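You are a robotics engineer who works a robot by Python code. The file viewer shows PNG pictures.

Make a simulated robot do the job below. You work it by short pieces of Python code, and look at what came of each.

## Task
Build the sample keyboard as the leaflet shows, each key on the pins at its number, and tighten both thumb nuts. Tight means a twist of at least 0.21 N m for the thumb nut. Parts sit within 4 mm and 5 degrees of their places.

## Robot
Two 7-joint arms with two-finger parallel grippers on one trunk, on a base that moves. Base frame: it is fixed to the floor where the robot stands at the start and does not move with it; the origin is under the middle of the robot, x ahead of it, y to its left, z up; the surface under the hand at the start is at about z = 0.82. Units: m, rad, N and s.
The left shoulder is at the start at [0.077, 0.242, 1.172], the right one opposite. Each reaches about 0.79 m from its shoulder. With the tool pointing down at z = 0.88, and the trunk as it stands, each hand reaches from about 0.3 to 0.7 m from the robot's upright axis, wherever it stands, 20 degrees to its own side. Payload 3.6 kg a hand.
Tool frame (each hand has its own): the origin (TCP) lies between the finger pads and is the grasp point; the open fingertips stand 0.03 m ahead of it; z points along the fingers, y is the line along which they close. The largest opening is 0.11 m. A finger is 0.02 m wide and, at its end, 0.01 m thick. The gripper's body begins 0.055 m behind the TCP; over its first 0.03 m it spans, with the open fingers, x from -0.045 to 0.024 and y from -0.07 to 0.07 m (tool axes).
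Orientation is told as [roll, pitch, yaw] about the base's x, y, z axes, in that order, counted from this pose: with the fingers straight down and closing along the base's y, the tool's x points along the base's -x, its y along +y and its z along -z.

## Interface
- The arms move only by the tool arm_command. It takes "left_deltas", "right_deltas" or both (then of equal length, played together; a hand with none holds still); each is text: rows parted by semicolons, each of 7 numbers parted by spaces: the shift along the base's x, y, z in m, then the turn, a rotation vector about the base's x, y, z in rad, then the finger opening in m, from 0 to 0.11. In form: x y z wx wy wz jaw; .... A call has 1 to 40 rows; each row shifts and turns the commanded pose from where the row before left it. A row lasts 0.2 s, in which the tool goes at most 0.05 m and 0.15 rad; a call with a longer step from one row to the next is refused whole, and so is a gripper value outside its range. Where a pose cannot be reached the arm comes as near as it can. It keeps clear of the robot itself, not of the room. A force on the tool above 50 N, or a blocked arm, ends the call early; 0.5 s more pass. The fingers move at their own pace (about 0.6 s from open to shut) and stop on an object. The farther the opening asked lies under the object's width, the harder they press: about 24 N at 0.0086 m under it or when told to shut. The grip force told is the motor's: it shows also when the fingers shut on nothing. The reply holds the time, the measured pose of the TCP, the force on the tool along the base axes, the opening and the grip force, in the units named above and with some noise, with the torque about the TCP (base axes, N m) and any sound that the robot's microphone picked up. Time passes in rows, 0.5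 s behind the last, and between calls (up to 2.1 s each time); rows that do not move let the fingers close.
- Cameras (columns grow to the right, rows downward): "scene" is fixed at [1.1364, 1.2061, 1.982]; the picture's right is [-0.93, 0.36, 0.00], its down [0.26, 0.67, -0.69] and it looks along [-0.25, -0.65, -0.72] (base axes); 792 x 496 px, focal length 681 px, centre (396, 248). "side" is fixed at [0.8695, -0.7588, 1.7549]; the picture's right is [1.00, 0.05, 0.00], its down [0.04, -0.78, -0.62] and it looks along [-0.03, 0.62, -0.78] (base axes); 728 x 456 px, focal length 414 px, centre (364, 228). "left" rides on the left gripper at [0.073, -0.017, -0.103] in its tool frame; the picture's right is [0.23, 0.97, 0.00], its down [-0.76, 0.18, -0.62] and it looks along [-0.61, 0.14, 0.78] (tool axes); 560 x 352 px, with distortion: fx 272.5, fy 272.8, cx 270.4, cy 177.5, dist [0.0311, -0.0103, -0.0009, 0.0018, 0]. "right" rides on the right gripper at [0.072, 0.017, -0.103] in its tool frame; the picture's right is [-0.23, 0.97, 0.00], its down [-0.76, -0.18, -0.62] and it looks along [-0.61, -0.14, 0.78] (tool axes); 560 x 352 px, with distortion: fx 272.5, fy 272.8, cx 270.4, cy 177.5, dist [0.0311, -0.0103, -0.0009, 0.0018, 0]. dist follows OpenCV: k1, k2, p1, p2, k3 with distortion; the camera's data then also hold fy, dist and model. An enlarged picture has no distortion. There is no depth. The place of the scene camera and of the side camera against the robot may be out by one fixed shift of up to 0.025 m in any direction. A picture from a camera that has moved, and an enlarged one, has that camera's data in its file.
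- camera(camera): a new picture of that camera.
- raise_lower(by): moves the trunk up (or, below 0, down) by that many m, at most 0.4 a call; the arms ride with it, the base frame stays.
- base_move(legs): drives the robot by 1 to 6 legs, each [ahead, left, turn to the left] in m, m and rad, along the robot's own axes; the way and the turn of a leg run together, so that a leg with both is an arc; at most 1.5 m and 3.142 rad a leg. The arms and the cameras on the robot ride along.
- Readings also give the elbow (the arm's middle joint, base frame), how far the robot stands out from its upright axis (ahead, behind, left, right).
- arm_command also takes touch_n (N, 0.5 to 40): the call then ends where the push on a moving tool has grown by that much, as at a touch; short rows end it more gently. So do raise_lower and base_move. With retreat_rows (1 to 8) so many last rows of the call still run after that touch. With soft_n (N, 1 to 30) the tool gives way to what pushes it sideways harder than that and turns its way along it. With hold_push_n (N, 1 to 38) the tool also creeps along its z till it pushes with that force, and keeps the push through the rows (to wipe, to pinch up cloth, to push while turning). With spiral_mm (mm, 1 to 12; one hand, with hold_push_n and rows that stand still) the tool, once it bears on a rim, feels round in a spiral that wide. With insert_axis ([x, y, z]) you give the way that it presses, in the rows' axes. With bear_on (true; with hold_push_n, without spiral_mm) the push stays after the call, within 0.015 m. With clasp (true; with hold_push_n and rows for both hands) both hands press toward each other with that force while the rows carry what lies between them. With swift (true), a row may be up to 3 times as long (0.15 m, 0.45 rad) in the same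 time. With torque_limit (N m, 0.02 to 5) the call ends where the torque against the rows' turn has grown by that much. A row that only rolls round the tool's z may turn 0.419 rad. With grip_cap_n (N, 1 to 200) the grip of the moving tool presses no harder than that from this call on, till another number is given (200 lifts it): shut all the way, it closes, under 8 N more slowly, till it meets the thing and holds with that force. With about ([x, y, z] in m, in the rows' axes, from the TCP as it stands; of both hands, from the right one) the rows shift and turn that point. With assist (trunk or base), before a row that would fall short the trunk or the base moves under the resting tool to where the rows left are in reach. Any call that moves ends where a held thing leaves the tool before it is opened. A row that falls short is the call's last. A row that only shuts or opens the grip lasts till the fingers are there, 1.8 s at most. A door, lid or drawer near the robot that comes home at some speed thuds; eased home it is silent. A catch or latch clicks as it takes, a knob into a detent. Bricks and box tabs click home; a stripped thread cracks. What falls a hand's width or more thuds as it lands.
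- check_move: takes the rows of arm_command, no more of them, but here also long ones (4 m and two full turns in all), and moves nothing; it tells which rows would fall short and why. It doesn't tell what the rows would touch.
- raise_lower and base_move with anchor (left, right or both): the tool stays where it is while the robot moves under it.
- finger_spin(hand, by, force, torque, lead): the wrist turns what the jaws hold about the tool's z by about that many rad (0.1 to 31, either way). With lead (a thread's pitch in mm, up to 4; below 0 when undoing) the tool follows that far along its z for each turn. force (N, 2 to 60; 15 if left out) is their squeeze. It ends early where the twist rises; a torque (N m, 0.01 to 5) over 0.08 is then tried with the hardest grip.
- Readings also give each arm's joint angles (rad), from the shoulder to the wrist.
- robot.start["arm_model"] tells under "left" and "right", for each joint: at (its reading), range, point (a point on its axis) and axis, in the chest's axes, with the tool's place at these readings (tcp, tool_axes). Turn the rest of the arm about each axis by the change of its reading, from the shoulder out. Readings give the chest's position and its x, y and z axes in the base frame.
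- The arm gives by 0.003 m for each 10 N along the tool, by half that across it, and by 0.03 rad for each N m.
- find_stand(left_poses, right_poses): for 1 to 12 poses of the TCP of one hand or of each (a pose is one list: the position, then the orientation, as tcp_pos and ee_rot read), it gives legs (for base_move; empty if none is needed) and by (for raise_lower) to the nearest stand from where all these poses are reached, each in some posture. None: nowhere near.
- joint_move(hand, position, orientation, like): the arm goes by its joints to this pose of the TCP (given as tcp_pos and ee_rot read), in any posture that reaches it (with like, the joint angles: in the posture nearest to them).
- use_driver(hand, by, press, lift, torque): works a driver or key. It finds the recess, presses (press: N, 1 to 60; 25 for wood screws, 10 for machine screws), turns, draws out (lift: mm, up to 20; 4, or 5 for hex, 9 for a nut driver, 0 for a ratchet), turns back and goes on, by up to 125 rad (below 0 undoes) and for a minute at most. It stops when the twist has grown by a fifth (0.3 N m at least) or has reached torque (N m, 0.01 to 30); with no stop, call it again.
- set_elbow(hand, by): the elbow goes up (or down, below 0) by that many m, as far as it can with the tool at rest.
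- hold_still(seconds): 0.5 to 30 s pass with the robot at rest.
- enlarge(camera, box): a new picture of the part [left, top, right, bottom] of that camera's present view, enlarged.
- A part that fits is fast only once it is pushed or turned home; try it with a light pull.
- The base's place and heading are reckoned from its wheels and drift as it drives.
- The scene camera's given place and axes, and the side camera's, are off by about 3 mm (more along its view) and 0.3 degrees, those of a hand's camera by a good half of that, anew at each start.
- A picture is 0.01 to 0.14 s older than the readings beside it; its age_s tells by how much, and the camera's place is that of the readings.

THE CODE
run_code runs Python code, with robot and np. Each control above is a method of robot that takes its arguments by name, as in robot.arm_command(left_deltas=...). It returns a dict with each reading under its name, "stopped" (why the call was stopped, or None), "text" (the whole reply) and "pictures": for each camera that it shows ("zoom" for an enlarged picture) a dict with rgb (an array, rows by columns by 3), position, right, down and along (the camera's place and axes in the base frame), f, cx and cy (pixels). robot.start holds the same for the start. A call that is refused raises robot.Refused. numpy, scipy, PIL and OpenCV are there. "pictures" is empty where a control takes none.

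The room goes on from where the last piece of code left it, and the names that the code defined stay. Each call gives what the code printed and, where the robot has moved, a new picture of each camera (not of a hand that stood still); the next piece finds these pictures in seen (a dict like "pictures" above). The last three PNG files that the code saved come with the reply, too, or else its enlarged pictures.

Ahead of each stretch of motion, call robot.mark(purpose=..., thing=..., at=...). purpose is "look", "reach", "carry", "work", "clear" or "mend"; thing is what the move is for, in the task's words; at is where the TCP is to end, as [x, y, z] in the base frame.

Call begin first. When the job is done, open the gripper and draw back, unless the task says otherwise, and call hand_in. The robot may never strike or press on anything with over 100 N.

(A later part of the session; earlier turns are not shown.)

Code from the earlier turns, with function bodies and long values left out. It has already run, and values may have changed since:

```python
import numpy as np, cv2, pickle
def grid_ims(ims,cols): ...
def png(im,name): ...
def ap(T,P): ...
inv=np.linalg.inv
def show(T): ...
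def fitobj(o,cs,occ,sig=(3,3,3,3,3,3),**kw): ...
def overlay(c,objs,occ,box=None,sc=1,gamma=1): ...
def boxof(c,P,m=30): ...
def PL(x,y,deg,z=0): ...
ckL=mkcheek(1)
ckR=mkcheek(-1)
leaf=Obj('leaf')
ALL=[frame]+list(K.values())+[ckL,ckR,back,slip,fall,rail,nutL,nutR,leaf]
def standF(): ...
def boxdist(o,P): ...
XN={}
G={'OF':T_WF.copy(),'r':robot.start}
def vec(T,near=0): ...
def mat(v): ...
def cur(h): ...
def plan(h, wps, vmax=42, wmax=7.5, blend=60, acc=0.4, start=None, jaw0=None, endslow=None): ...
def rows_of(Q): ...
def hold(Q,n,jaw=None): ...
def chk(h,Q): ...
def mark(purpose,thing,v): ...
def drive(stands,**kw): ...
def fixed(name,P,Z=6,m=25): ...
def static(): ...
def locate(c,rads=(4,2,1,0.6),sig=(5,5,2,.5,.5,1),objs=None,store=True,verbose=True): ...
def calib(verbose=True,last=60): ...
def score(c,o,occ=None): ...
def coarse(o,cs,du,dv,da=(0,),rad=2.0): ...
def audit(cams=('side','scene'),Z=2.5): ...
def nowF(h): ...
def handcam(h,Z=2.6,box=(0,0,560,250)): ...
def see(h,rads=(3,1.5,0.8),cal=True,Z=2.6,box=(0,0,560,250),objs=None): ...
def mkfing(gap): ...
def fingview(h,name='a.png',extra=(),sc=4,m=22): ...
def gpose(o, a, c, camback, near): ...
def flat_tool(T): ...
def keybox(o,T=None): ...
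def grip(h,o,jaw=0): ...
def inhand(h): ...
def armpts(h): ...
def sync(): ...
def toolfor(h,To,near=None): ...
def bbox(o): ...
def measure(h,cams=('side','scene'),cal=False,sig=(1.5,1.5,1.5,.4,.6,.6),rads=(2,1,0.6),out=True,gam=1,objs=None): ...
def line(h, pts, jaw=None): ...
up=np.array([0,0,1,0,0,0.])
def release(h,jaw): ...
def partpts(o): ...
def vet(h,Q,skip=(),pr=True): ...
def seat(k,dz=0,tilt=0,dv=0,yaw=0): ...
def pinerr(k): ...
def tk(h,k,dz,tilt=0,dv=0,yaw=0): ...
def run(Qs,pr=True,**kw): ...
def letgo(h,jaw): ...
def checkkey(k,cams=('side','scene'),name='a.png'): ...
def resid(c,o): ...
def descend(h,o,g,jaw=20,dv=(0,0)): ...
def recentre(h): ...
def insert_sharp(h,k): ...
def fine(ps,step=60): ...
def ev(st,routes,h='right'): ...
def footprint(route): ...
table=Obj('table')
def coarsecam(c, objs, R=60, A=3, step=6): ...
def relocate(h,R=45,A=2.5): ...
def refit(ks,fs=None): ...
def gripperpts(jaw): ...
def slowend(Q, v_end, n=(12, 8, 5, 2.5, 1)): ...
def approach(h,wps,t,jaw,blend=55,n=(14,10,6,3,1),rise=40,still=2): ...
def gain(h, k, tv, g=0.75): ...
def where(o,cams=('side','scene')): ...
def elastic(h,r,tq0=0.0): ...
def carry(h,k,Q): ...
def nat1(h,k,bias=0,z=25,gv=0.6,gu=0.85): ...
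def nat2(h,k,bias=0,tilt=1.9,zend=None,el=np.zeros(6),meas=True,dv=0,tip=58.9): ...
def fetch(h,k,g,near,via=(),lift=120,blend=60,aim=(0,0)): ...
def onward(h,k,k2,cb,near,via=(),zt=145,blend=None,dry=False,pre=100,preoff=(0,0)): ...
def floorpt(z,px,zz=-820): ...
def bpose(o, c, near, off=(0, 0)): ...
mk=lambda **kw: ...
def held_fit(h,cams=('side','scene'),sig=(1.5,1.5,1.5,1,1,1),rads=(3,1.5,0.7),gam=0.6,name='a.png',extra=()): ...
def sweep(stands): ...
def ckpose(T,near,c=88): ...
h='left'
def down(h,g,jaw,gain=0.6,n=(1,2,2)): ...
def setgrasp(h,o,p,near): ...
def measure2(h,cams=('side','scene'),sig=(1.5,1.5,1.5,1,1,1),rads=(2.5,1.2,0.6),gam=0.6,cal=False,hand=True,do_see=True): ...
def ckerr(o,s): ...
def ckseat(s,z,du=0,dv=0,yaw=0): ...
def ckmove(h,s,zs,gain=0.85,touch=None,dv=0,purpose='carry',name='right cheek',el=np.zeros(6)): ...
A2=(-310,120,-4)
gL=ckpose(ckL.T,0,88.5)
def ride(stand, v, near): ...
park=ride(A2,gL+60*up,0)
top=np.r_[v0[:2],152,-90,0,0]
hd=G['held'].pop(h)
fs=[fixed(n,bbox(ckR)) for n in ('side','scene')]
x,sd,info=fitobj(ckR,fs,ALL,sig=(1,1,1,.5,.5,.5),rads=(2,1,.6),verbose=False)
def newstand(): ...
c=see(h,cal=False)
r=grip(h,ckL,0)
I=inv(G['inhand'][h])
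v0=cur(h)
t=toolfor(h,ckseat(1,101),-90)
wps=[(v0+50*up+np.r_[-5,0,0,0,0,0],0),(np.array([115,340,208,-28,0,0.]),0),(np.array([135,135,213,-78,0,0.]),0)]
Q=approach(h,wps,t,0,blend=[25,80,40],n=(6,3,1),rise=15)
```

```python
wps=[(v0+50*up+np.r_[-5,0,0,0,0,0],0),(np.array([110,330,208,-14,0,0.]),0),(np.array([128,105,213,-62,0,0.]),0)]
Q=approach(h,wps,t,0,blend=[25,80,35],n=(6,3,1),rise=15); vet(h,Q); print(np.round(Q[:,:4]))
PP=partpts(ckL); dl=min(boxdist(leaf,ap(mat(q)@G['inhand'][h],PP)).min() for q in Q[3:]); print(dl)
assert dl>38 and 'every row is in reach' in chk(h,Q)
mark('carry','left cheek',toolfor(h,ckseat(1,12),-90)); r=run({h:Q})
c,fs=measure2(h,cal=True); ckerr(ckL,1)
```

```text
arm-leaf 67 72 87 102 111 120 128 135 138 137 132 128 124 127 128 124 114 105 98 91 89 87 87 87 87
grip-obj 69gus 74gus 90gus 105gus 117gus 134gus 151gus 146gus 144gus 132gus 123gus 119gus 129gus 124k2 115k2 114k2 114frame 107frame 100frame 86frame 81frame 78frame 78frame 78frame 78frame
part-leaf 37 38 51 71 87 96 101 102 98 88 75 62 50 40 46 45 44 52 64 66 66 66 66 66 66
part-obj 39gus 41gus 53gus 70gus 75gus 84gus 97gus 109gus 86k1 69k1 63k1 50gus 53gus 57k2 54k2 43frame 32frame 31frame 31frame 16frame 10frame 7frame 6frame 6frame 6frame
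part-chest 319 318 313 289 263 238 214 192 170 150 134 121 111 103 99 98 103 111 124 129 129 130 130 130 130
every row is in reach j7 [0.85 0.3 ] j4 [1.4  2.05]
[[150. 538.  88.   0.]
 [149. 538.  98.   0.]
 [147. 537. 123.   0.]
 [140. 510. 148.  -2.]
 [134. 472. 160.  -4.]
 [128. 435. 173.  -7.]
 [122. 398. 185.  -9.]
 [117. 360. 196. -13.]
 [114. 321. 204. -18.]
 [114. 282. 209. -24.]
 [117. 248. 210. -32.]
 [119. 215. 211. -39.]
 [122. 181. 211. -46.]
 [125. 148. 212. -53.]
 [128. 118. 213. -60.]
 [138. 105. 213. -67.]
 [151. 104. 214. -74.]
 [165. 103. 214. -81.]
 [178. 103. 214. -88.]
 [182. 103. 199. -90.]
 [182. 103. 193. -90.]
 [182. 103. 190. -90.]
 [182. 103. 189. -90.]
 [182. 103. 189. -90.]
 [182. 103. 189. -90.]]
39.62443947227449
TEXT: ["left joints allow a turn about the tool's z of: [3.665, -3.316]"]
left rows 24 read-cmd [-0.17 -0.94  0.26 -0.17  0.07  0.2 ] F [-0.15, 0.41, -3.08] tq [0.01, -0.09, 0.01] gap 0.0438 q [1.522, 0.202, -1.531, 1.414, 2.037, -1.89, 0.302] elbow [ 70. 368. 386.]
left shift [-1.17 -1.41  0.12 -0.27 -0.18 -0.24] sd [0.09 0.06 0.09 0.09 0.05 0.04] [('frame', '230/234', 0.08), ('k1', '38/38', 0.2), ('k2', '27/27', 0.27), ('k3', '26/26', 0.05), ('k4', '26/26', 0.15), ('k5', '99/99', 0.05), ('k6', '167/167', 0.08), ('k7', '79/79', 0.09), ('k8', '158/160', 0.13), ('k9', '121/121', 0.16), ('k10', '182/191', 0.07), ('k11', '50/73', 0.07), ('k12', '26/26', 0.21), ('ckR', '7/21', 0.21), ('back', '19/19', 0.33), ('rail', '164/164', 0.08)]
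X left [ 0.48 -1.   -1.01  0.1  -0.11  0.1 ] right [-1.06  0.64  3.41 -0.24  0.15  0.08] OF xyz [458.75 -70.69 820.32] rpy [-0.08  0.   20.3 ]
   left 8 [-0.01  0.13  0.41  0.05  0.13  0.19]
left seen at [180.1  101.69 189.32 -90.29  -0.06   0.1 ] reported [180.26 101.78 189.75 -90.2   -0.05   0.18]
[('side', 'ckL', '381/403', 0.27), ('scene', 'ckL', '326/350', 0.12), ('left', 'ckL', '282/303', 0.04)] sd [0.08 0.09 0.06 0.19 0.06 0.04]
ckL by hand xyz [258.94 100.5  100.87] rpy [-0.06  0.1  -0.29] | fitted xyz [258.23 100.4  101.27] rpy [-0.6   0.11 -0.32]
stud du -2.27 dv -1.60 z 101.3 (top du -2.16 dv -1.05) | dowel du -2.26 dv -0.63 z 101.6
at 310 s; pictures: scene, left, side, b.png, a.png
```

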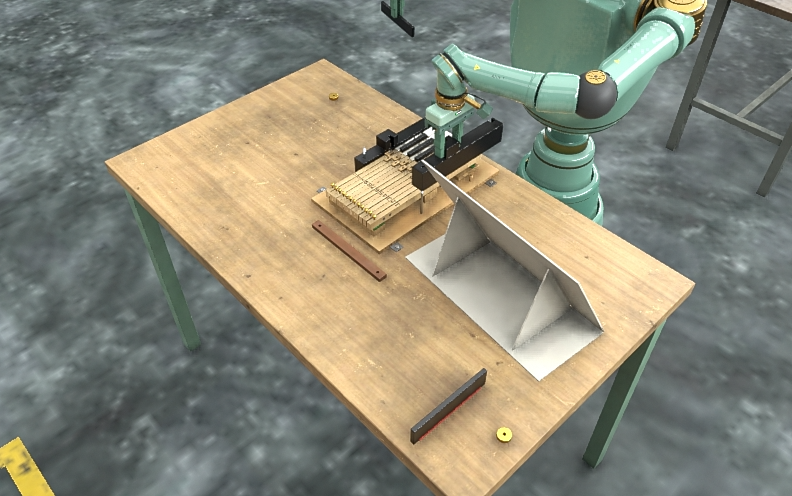

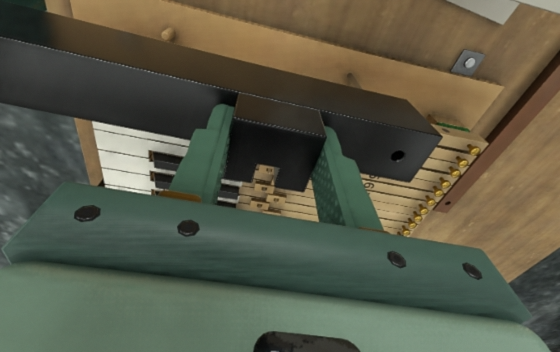

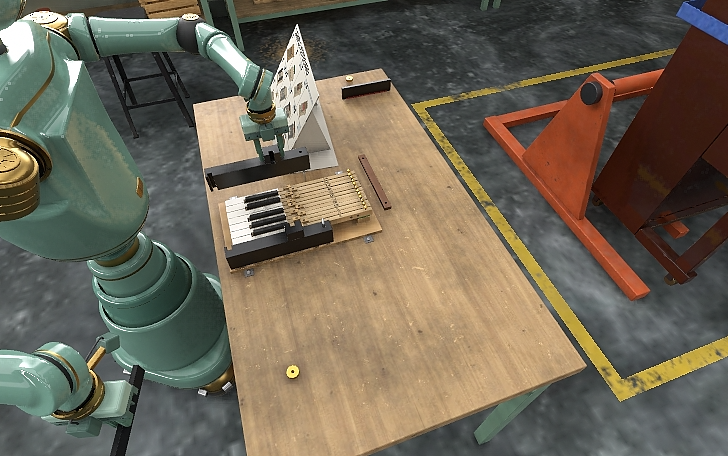

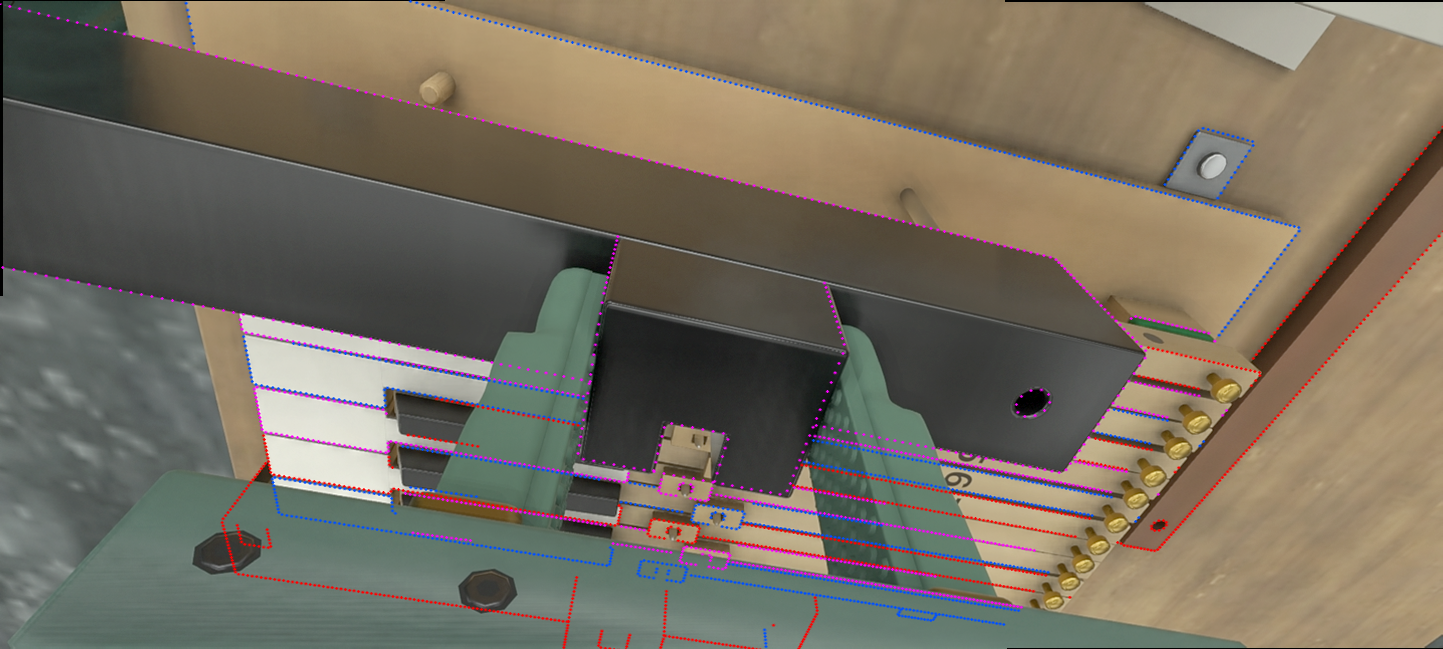

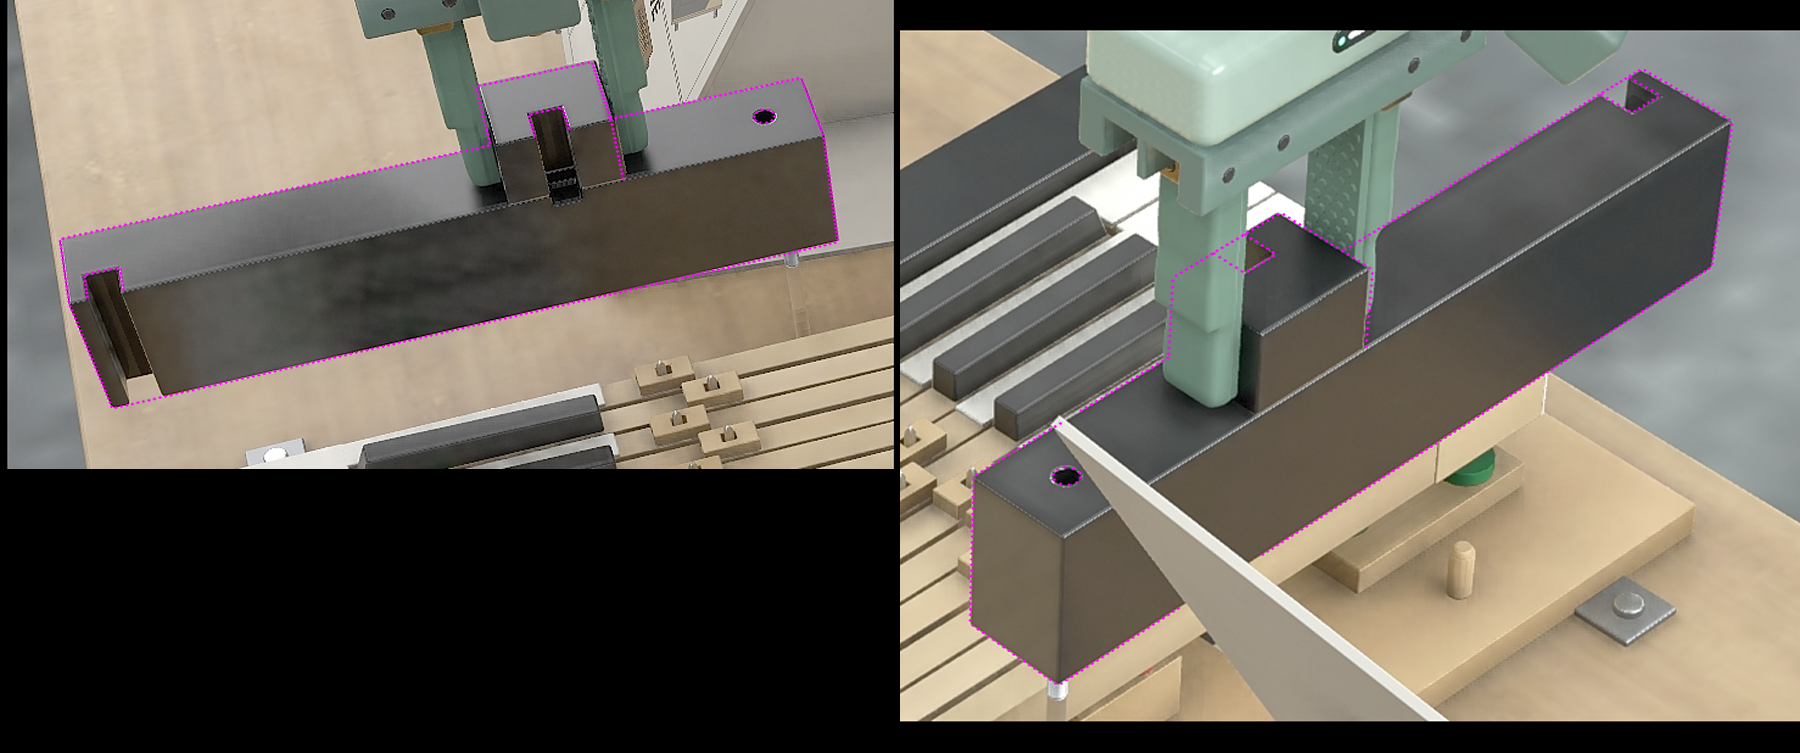

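```python
r=ckmove(h,1,[(99,3)],gain=0.85,name='left cheek')
c,fs=measure2(h,sig=(1,1,1,.4,.5,.5)); ckerr(ckL,1)
```

```text
TEXT: ["left joints allow a turn about the tool's z of: [3.665, -3.316]"]
left rows 5 read-cmd [-1.77 -0.75 -0.7   0.23 -0.14  0.23] F [0.33, 0.18, -3.5] tq [0.04, -0.11, 0.01] gap 0.0438 q [1.52, 0.195, -1.534, 1.396, 2.039, -1.892, 0.304] elbow [ 66. 368. 386.]
left shift [-0.3  -0.03  0.07 -0.04  0.12  0.04] sd [0.09 0.06 0.08 0.07 0.05 0.04] [('frame', '231/234', 0.06), ('k1', '40/40', 0.18), ('k2', '31/31', 0.27), ('k3', '28/28', 0.05), ('k4', '46/46', 0.11), ('k5', '98/98', 0.05), ('k6', '164/164', 0.1), ('k7', '88/88', 0.09), ('k8', '166/167', 0.14), ('k9', '118/129', 0.15), ('k10', '165/188', 0.06), ('k11', '36/63', 0.07), ('k12', '20/20', 0.17), ('ckR', '5/22', 0.2), ('back', '19/19', 0.31), ('rail', '166/166', 0.09)]
left seen at [181.74 101.94 186.97 -89.77   0.29   0.3 ] reported [180.27 101.25 186.64 -89.7    0.32   0.31]
[('side', 'ckL', '378/401', 0.26), ('scene', 'ckL', '326/347', 0.12), ('left', 'ckL', '273/305', 0.05)] sd [0.08 0.08 0.06 0.18 0.06 0.04]
ckL by hand xyz [259.58 101.89  98.65] rpy [-0.25  0.31  0.21] | fitted xyz [259.56 101.89  98.7 ] rpy [-0.26  0.31  0.21]
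stud du -0.94 dv -0.11 z 98.7 (top du -0.65 dv 0.14) | dowel du -0.93 dv -0.76 z 99.7
at 311 s; pictures: scene, side, b.png, a.png
```

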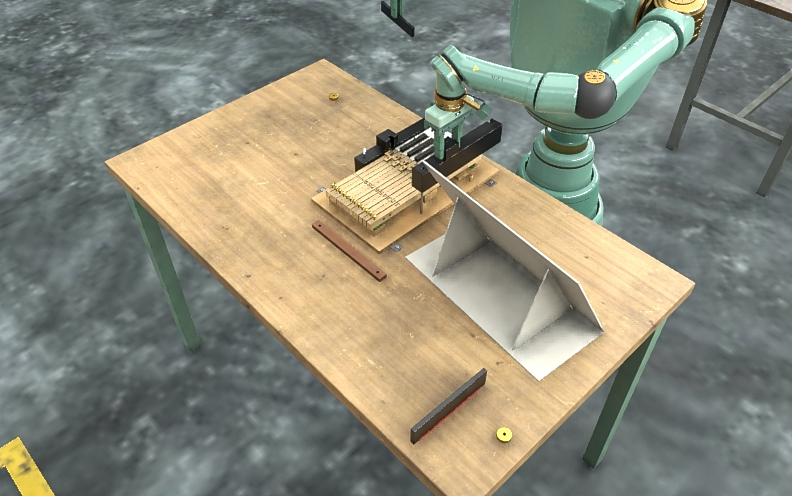

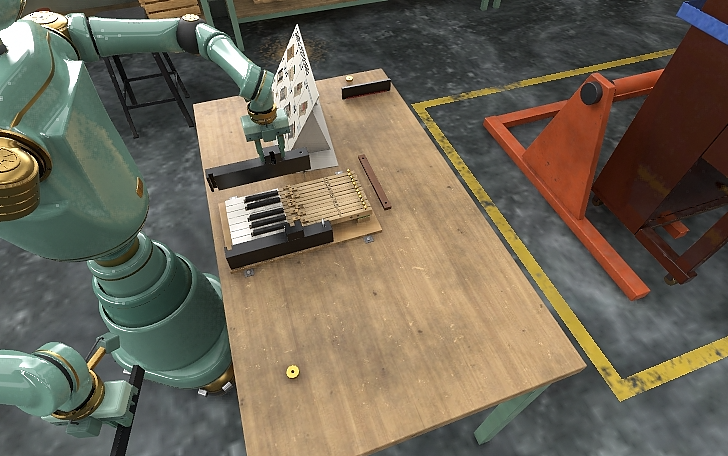

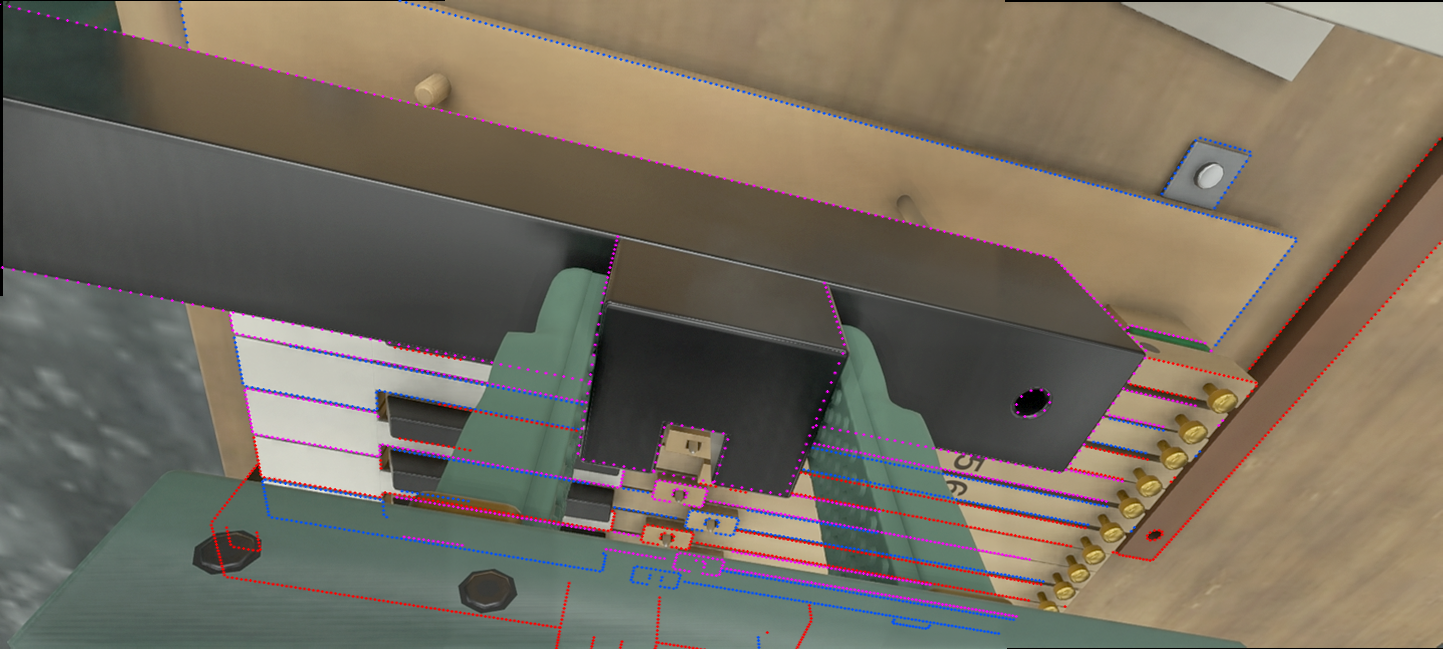

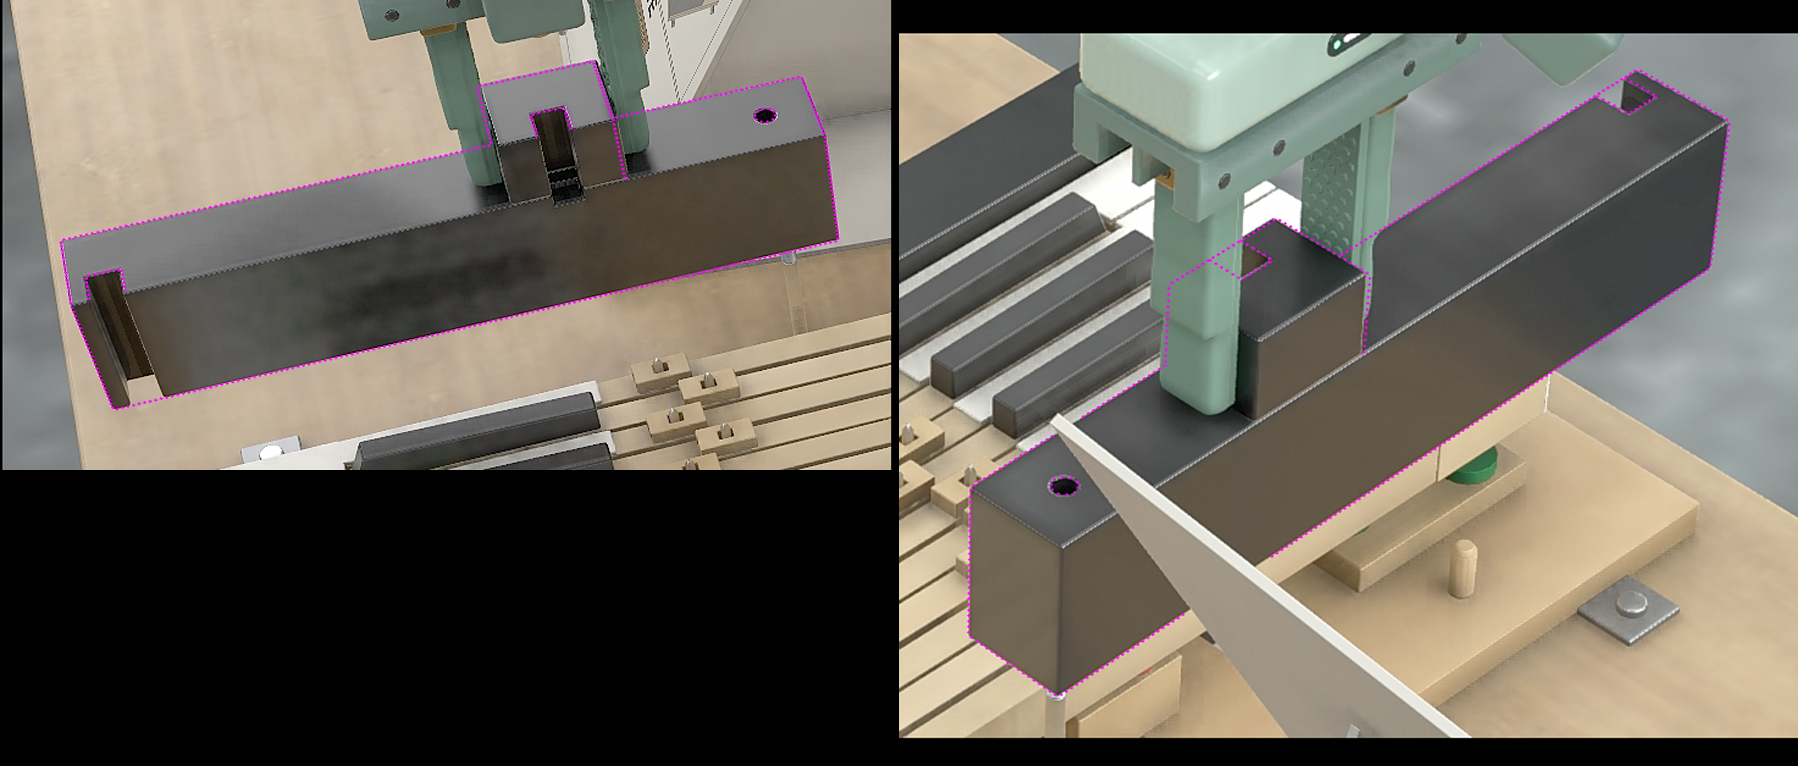

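```python
vet(h,line(h,[(toolfor(h,ckseat(1,55)),1),(toolfor(h,ckseat(1,12)),1)]))
r=ckmove(h,1,[(97.5,2),(92,3),(33,12)],gain=0.75,touch=5,purpose='work',name='left cheek')
I0=G['inhand'][h].copy()
c,fs=measure2(h,sig=(1,1,1,.25,.4,.4)); ckerr(ckL,1)
```

```text
arm-leaf 86 72 60
grip-obj 76frame 46frame 14k1
part-leaf 66 68 70
part-obj 4frame 0frame 0frame
part-chest 129 134 138
every row is in reach j7 [0.3  0.18] j4 [1.29 1.39]
STOPPED: stopped in row 10 (left hand): the force on the tool changed by as much as was asked; the commanded pose now lies on the row's line, as far along as the tool got
TEXT: ["left joints allow a turn about the tool's z of: [3.491, -3.316]", "stopped in row 10 (left hand): the force on the tool changed by as much as was asked; the commanded pose now lies on the row's line, as far along as the tool got"]
left rows 19 read-cmd [ 0.73  0.69 44.11  0.02  0.12 -0.37] F [0.8, -0.5, -2.8] tq [-0.01, -0.13, -0.06] gap 0.0438 q [1.478, 0.19, -1.545, 1.384, 1.974, -1.857, 0.279] elbow [ 65. 370. 371.]
left shift [-0.67 -0.34  0.45 -0.08  0.11 -0.03] sd [0.09 0.06 0.08 0.08 0.04 0.04] [('frame', '234/239', 0.07), ('k1', '56/56', 0.2), ('k2', '44/44', 0.25), ('k3', '69/69', 0.06), ('k4', '81/81', 0.09), ('k5', '164/164', 0.06), ('k6', '199/200', 0.09), ('k7', '142/142', 0.08), ('k8', '180/183', 0.15), ('k9', '43/62', 0.05), ('back', '17/17', 0.3), ('rail', '143/143', 0.12)]
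left seen at [182.3  102.39 165.39 -89.93   0.55  -0.24] reported [181.33 101.96 164.62 -89.84   0.63  -0.29]
[('side', 'ckL', '374/398', 0.26), ('scene', 'ckL', '319/344', 0.15), ('left', 'ckL', '280/310', 0.05)] sd [0.08 0.08 0.07 0.16 0.07 0.04]
ckL by hand xyz [260.95 102.54  77.86] rpy [ 0.01 -0.23  0.05] | fitted xyz [261.21 102.62  78.18] rpy [ 0.01 -0.41  0.09]
stud du 0.71 dv 0.62 z 78.2 (top du 0.32 dv 0.61) | dowel du 0.71 dv 0.33 z 76.9
at 313 s; pictures: scene, left, side, b.png, a.png
```

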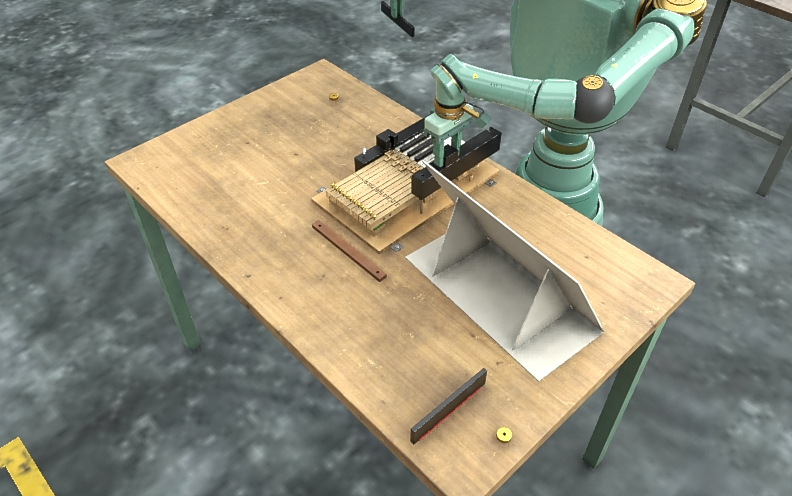

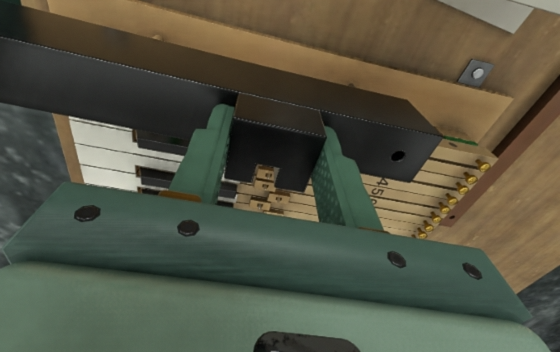

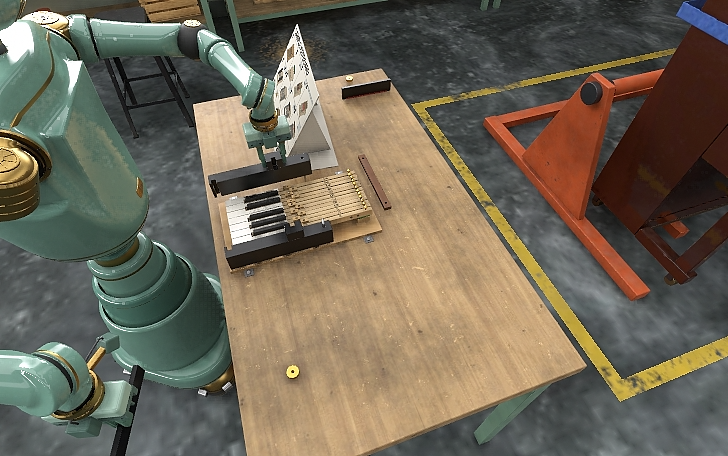

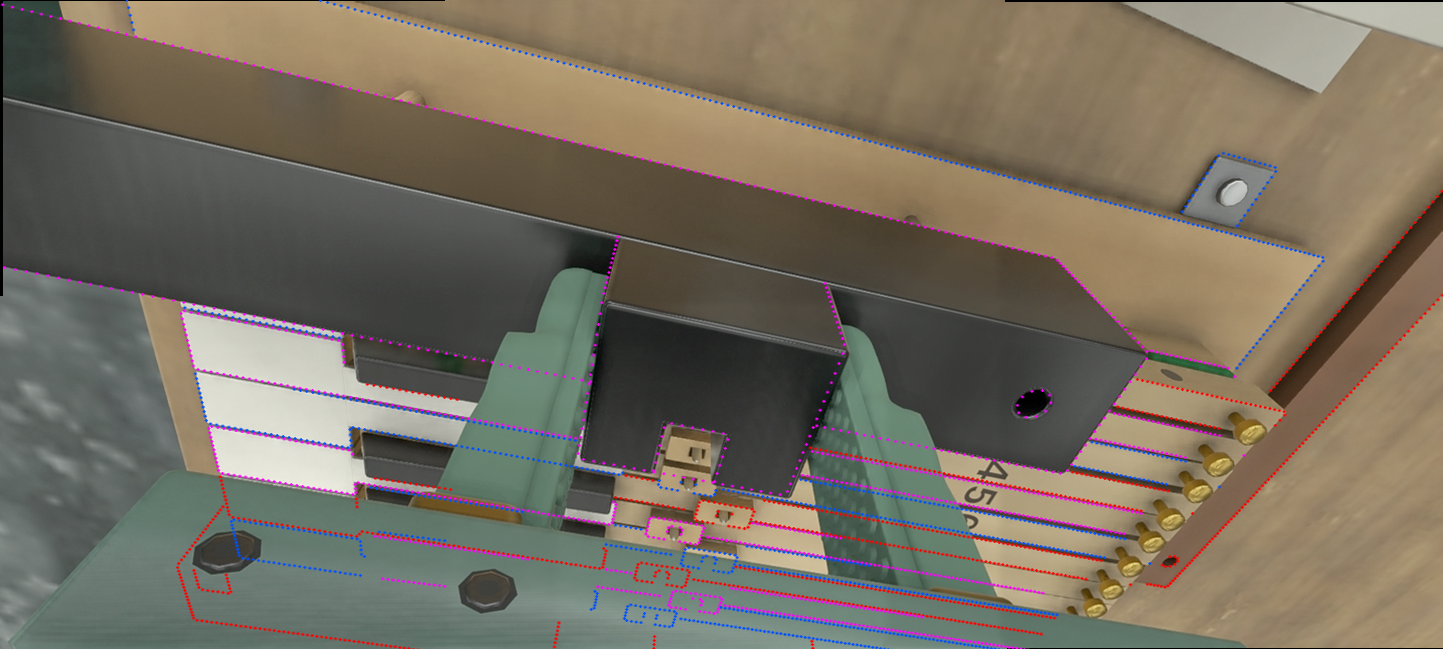

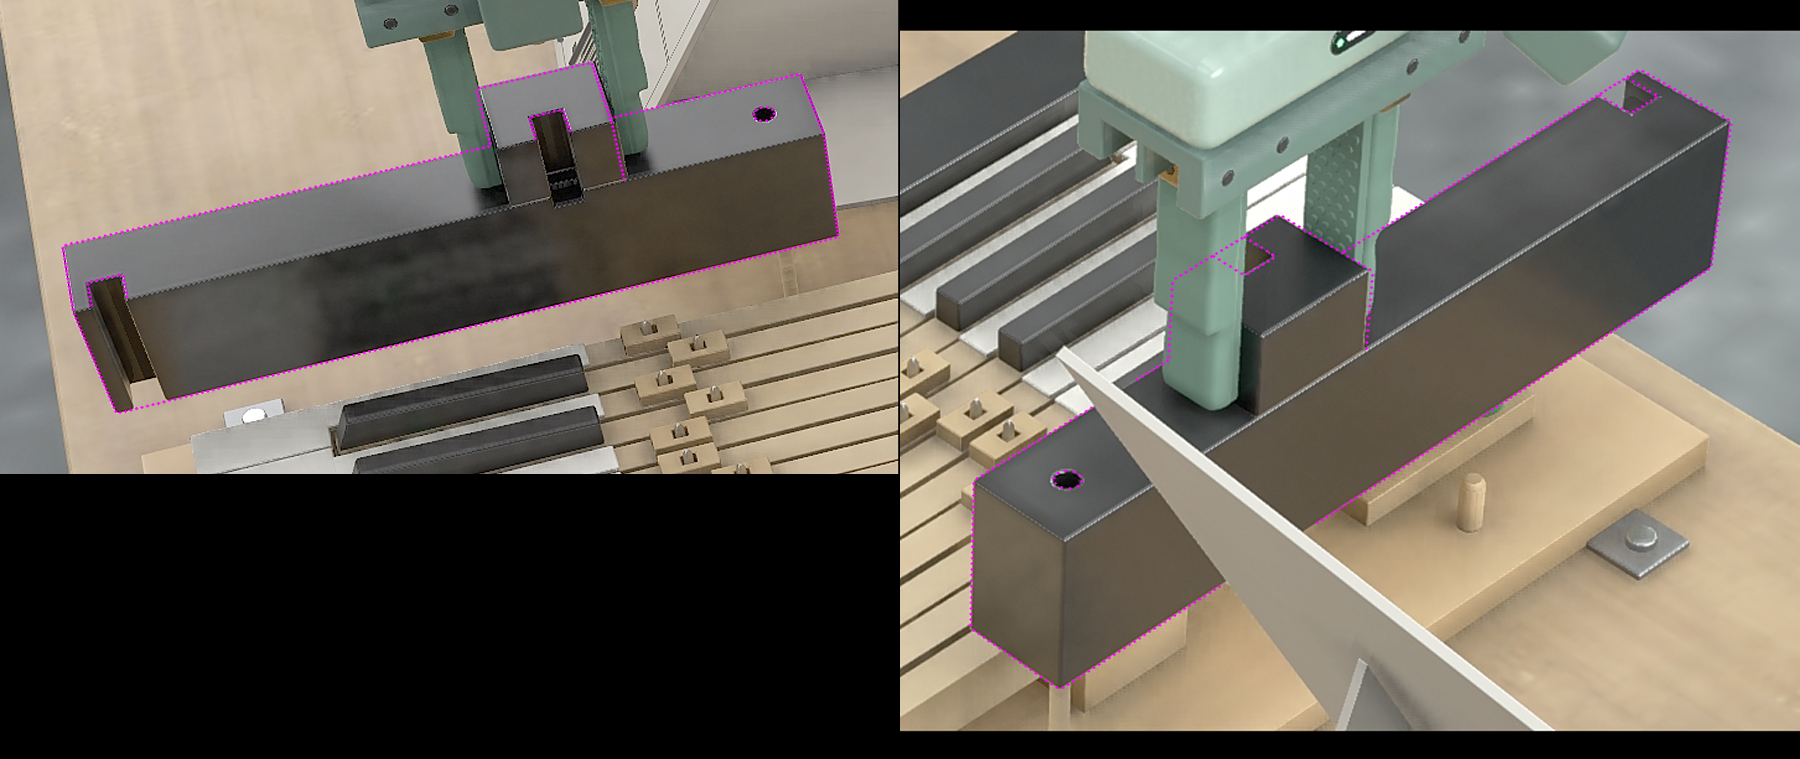

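```python
r=ckmove(h,1,[(78.2,2),(73,3),(33,8)],gain=0.8,touch=5,purpose='work',name='left cheek')
c,fs=measure2(h,sig=(1,1,1,.25,.4,.4)); ckerr(ckL,1)
```

```text
TEXT: ["left joints allow a turn about the tool's z of: [3.316, -3.316]"]
left rows 15 read-cmd [ 1.21  1.95  0.79 -0.   -0.08  0.15] F [0.86, -1.16, -2.46] tq [0.01, -0.19, -0.1] gap 0.0438 q [1.391, 0.176, -1.555, 1.332, 1.873, -1.787, 0.215] elbow [ 58. 364. 347.]
left shift [-0.53  0.53  0.35 -0.06  0.02 -0.05] sd [0.09 0.06 0.08 0.09 0.04 0.04] [('frame', '241/247', 0.16), ('k1', '120/120', 0.16), ('k2', '113/113', 0.18), ('k3', '192/192', 0.07), ('k4', '176/176', 0.12), ('k5', '230/244', 0.06), ('k6', '81/99', 0.08), ('k8', '2/6', 0.35), ('back', '20/20', 0.25), ('rail', '40/40', 0.21)]
left seen at [181.73 102.61 121.11 -90.04   0.43   0.25] reported [182.51 103.6  120.79 -89.92   0.54   0.19]
[('side', 'ckL', '235/253', 0.16), ('scene', 'ckL', '312/336', 0.13), ('left', 'ckL', '265/314', 0.06)] sd [0.09 0.08 0.08 0.16 0.08 0.05]
ckL by hand xyz [259.88 102.49  33.23] rpy [-0.11  0.08 -0.01] | fitted xyz [259.79 102.49  33.33] rpy [-0.1  -0.03  0.04]
stud du -0.71 dv 0.49 z 33.3 (top du -0.74 dv 0.58) | dowel du -0.71 dv 0.38 z 33.2
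at 317 s; pictures: scene, left, side, b.png, a.png
```

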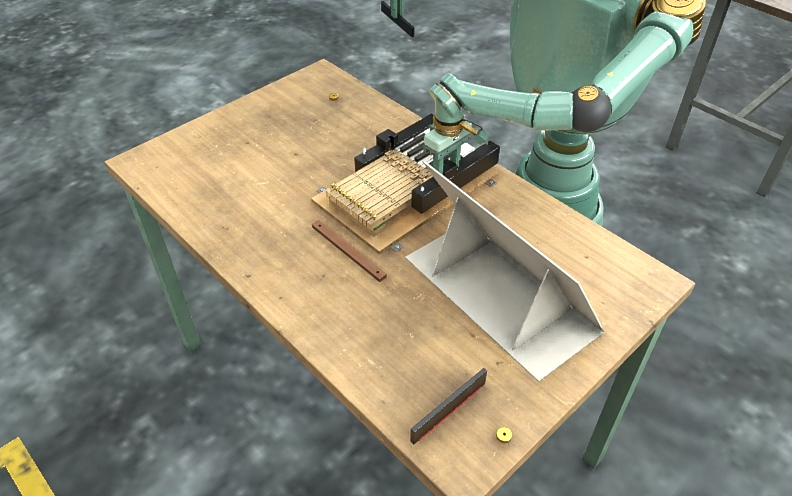

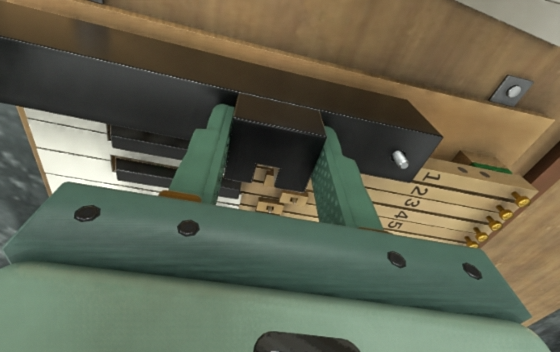

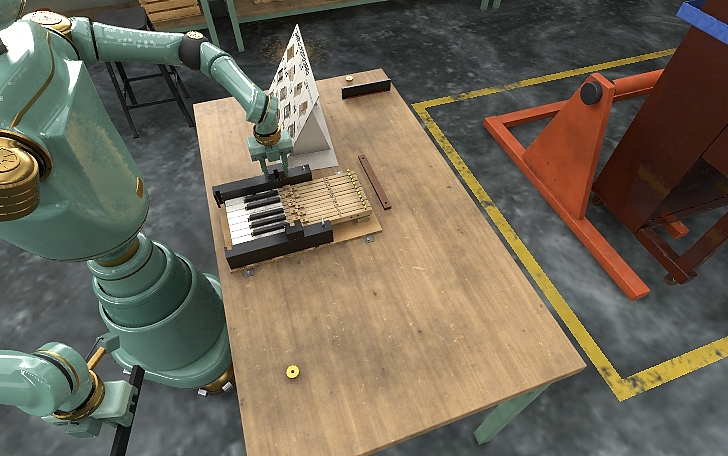

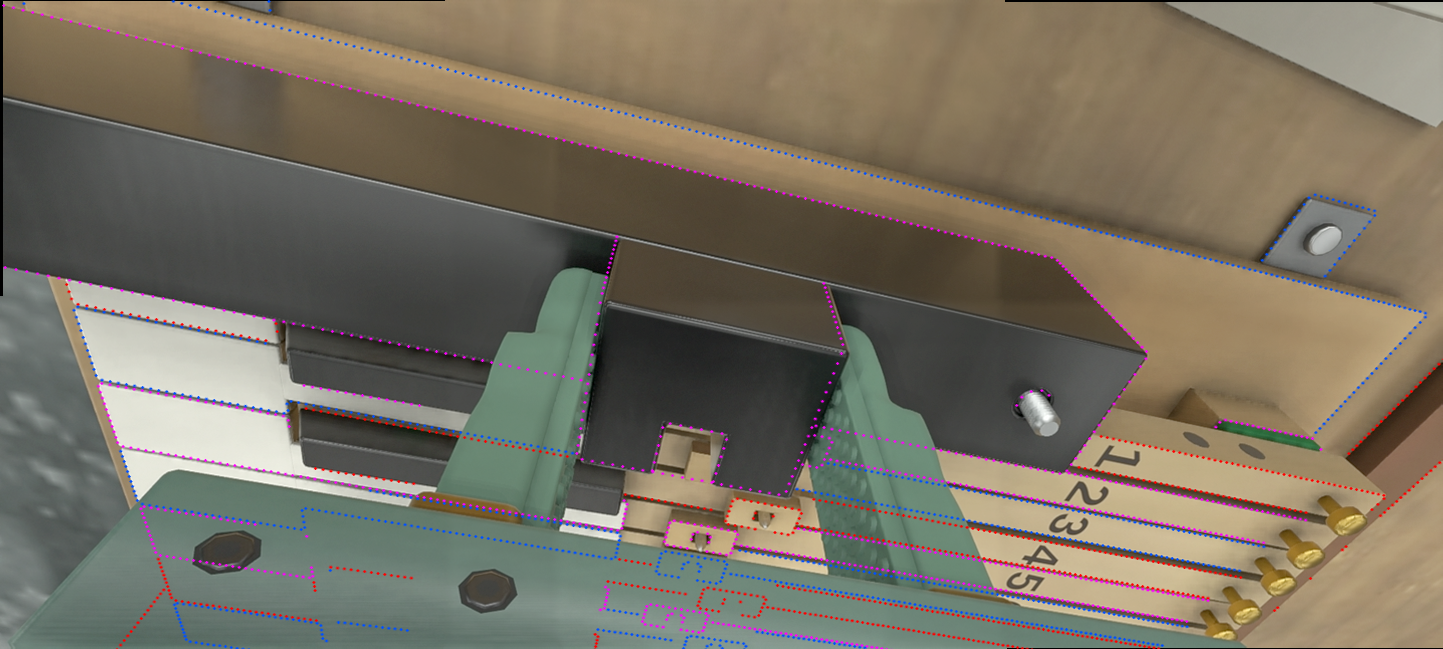

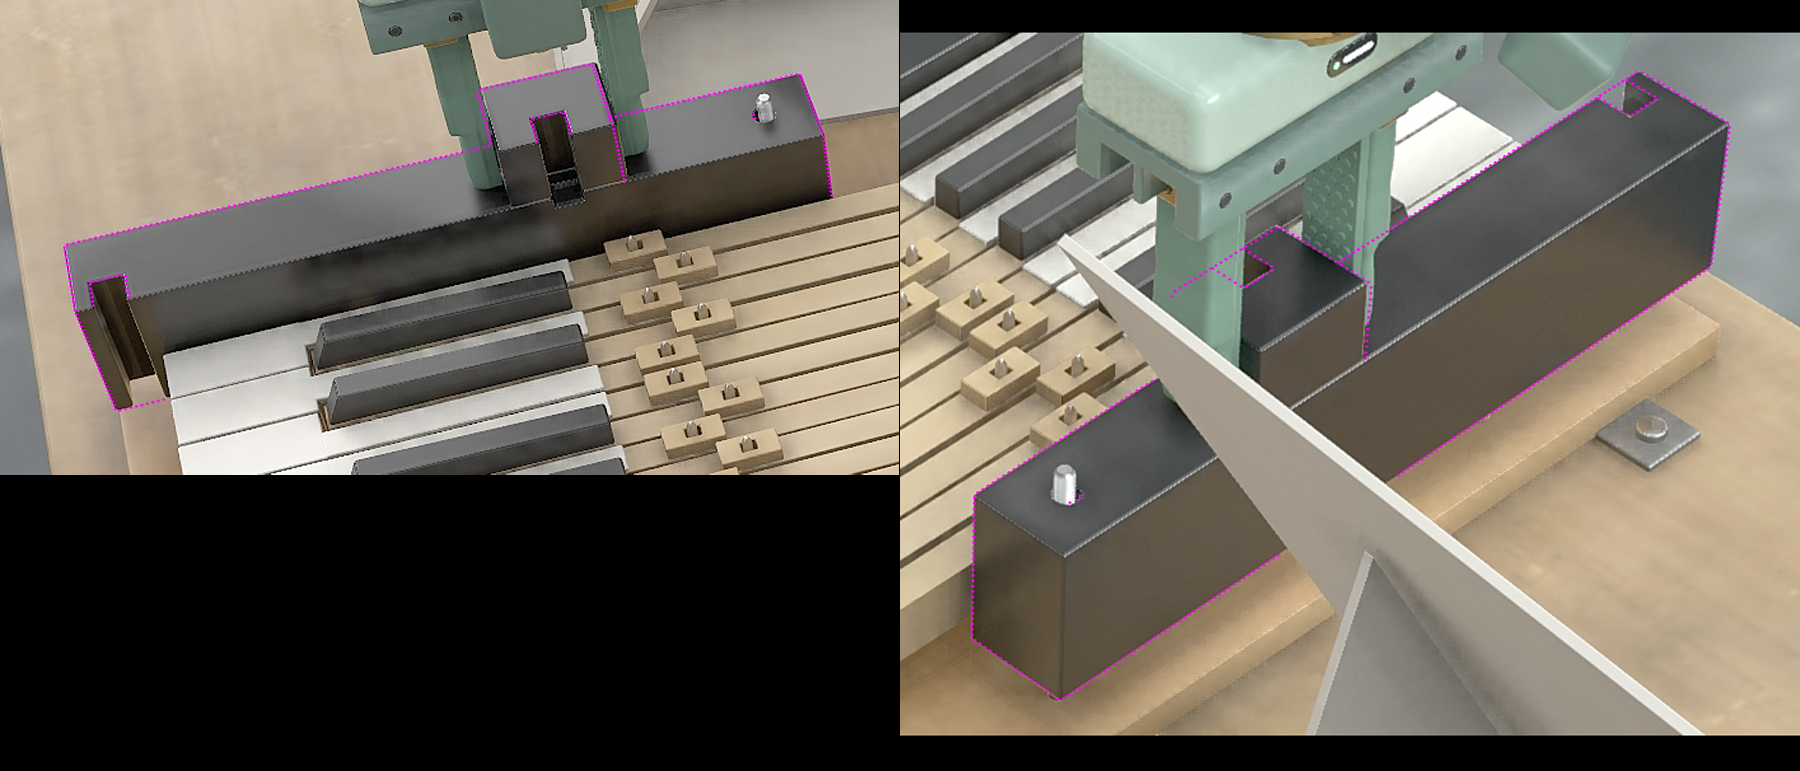

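```python
r=ckmove(h,1,[(31.5,2),(27,2),(15,3),(12.5,2),(10.5,2)],gain=0.85,touch=6,purpose='work',name='left cheek',el=np.r_[0,-0.15,0,-0.12,0,0])
c,fs=measure2(h,sig=(1,1,1.5,.25,.4,.4)); ckerr(ckL,1)
```

```text
STOPPED: stopped in row 13 (left hand): the force on the tool changed by as much as was asked; the commanded pose now lies on the row's line, as far along as the tool got
TEXT: ["left joints allow a turn about the tool's z of: [3.142, -3.316]", "stopped in row 13 (left hand): the force on the tool changed by as much as was asked; the commanded pose now lies on the row's line, as far along as the tool got"]
left rows 13 read-cmd [-0.28 -1.54  2.94  0.18  0.19 -0.01] F [0.38, 0.74, 3.97] tq [0.06, -0.21, 0.01] gap 0.0438 q [1.353, 0.155, -1.562, 1.283, 1.826, -1.756, 0.178] elbow [ 54. 355. 334.]
left shift [ 0.76  0.82 -1.04  0.04 -0.02  0.02] sd [0.09 0.06 0.08 0.1  0.05 0.04] [('frame', '228/233', 0.1), ('k1', '172/172', 0.18), ('k2', '168/169', 0.12), ('k3', '220/221', 0.1), ('k4', '101/101', 0.16), ('k5', '45/45', 0.13), ('k6', '12/19', 0.1), ('back', '20/20', 0.23), ('rail', '12/12', 0.22)]
left seen at [182.85 101.2  100.22 -90.     0.73   0.26] reported [182.9  101.44 100.94 -89.89   0.82   0.21]
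[('side', 'ckL', '216/230', 0.19), ('scene', 'ckL', '231/247', 0.1), ('left', 'ckL', '225/245', 0.03)] sd [0.1  0.08 0.09 0.17 0.08 0.05]
ckL by hand xyz [260.89 101.59  12.43] rpy [ 0.2  -0.02  0.07] | fitted xyz [260.93 101.61  12.35] rpy [0.26 0.01 0.04]
stud du 0.43 dv -0.39 z 12.3 (top du 0.44 dv -0.64) | dowel du 0.43 dv -0.53 z 12.4
at 320 s; pictures: scene, left, side, b.png, a.png
```

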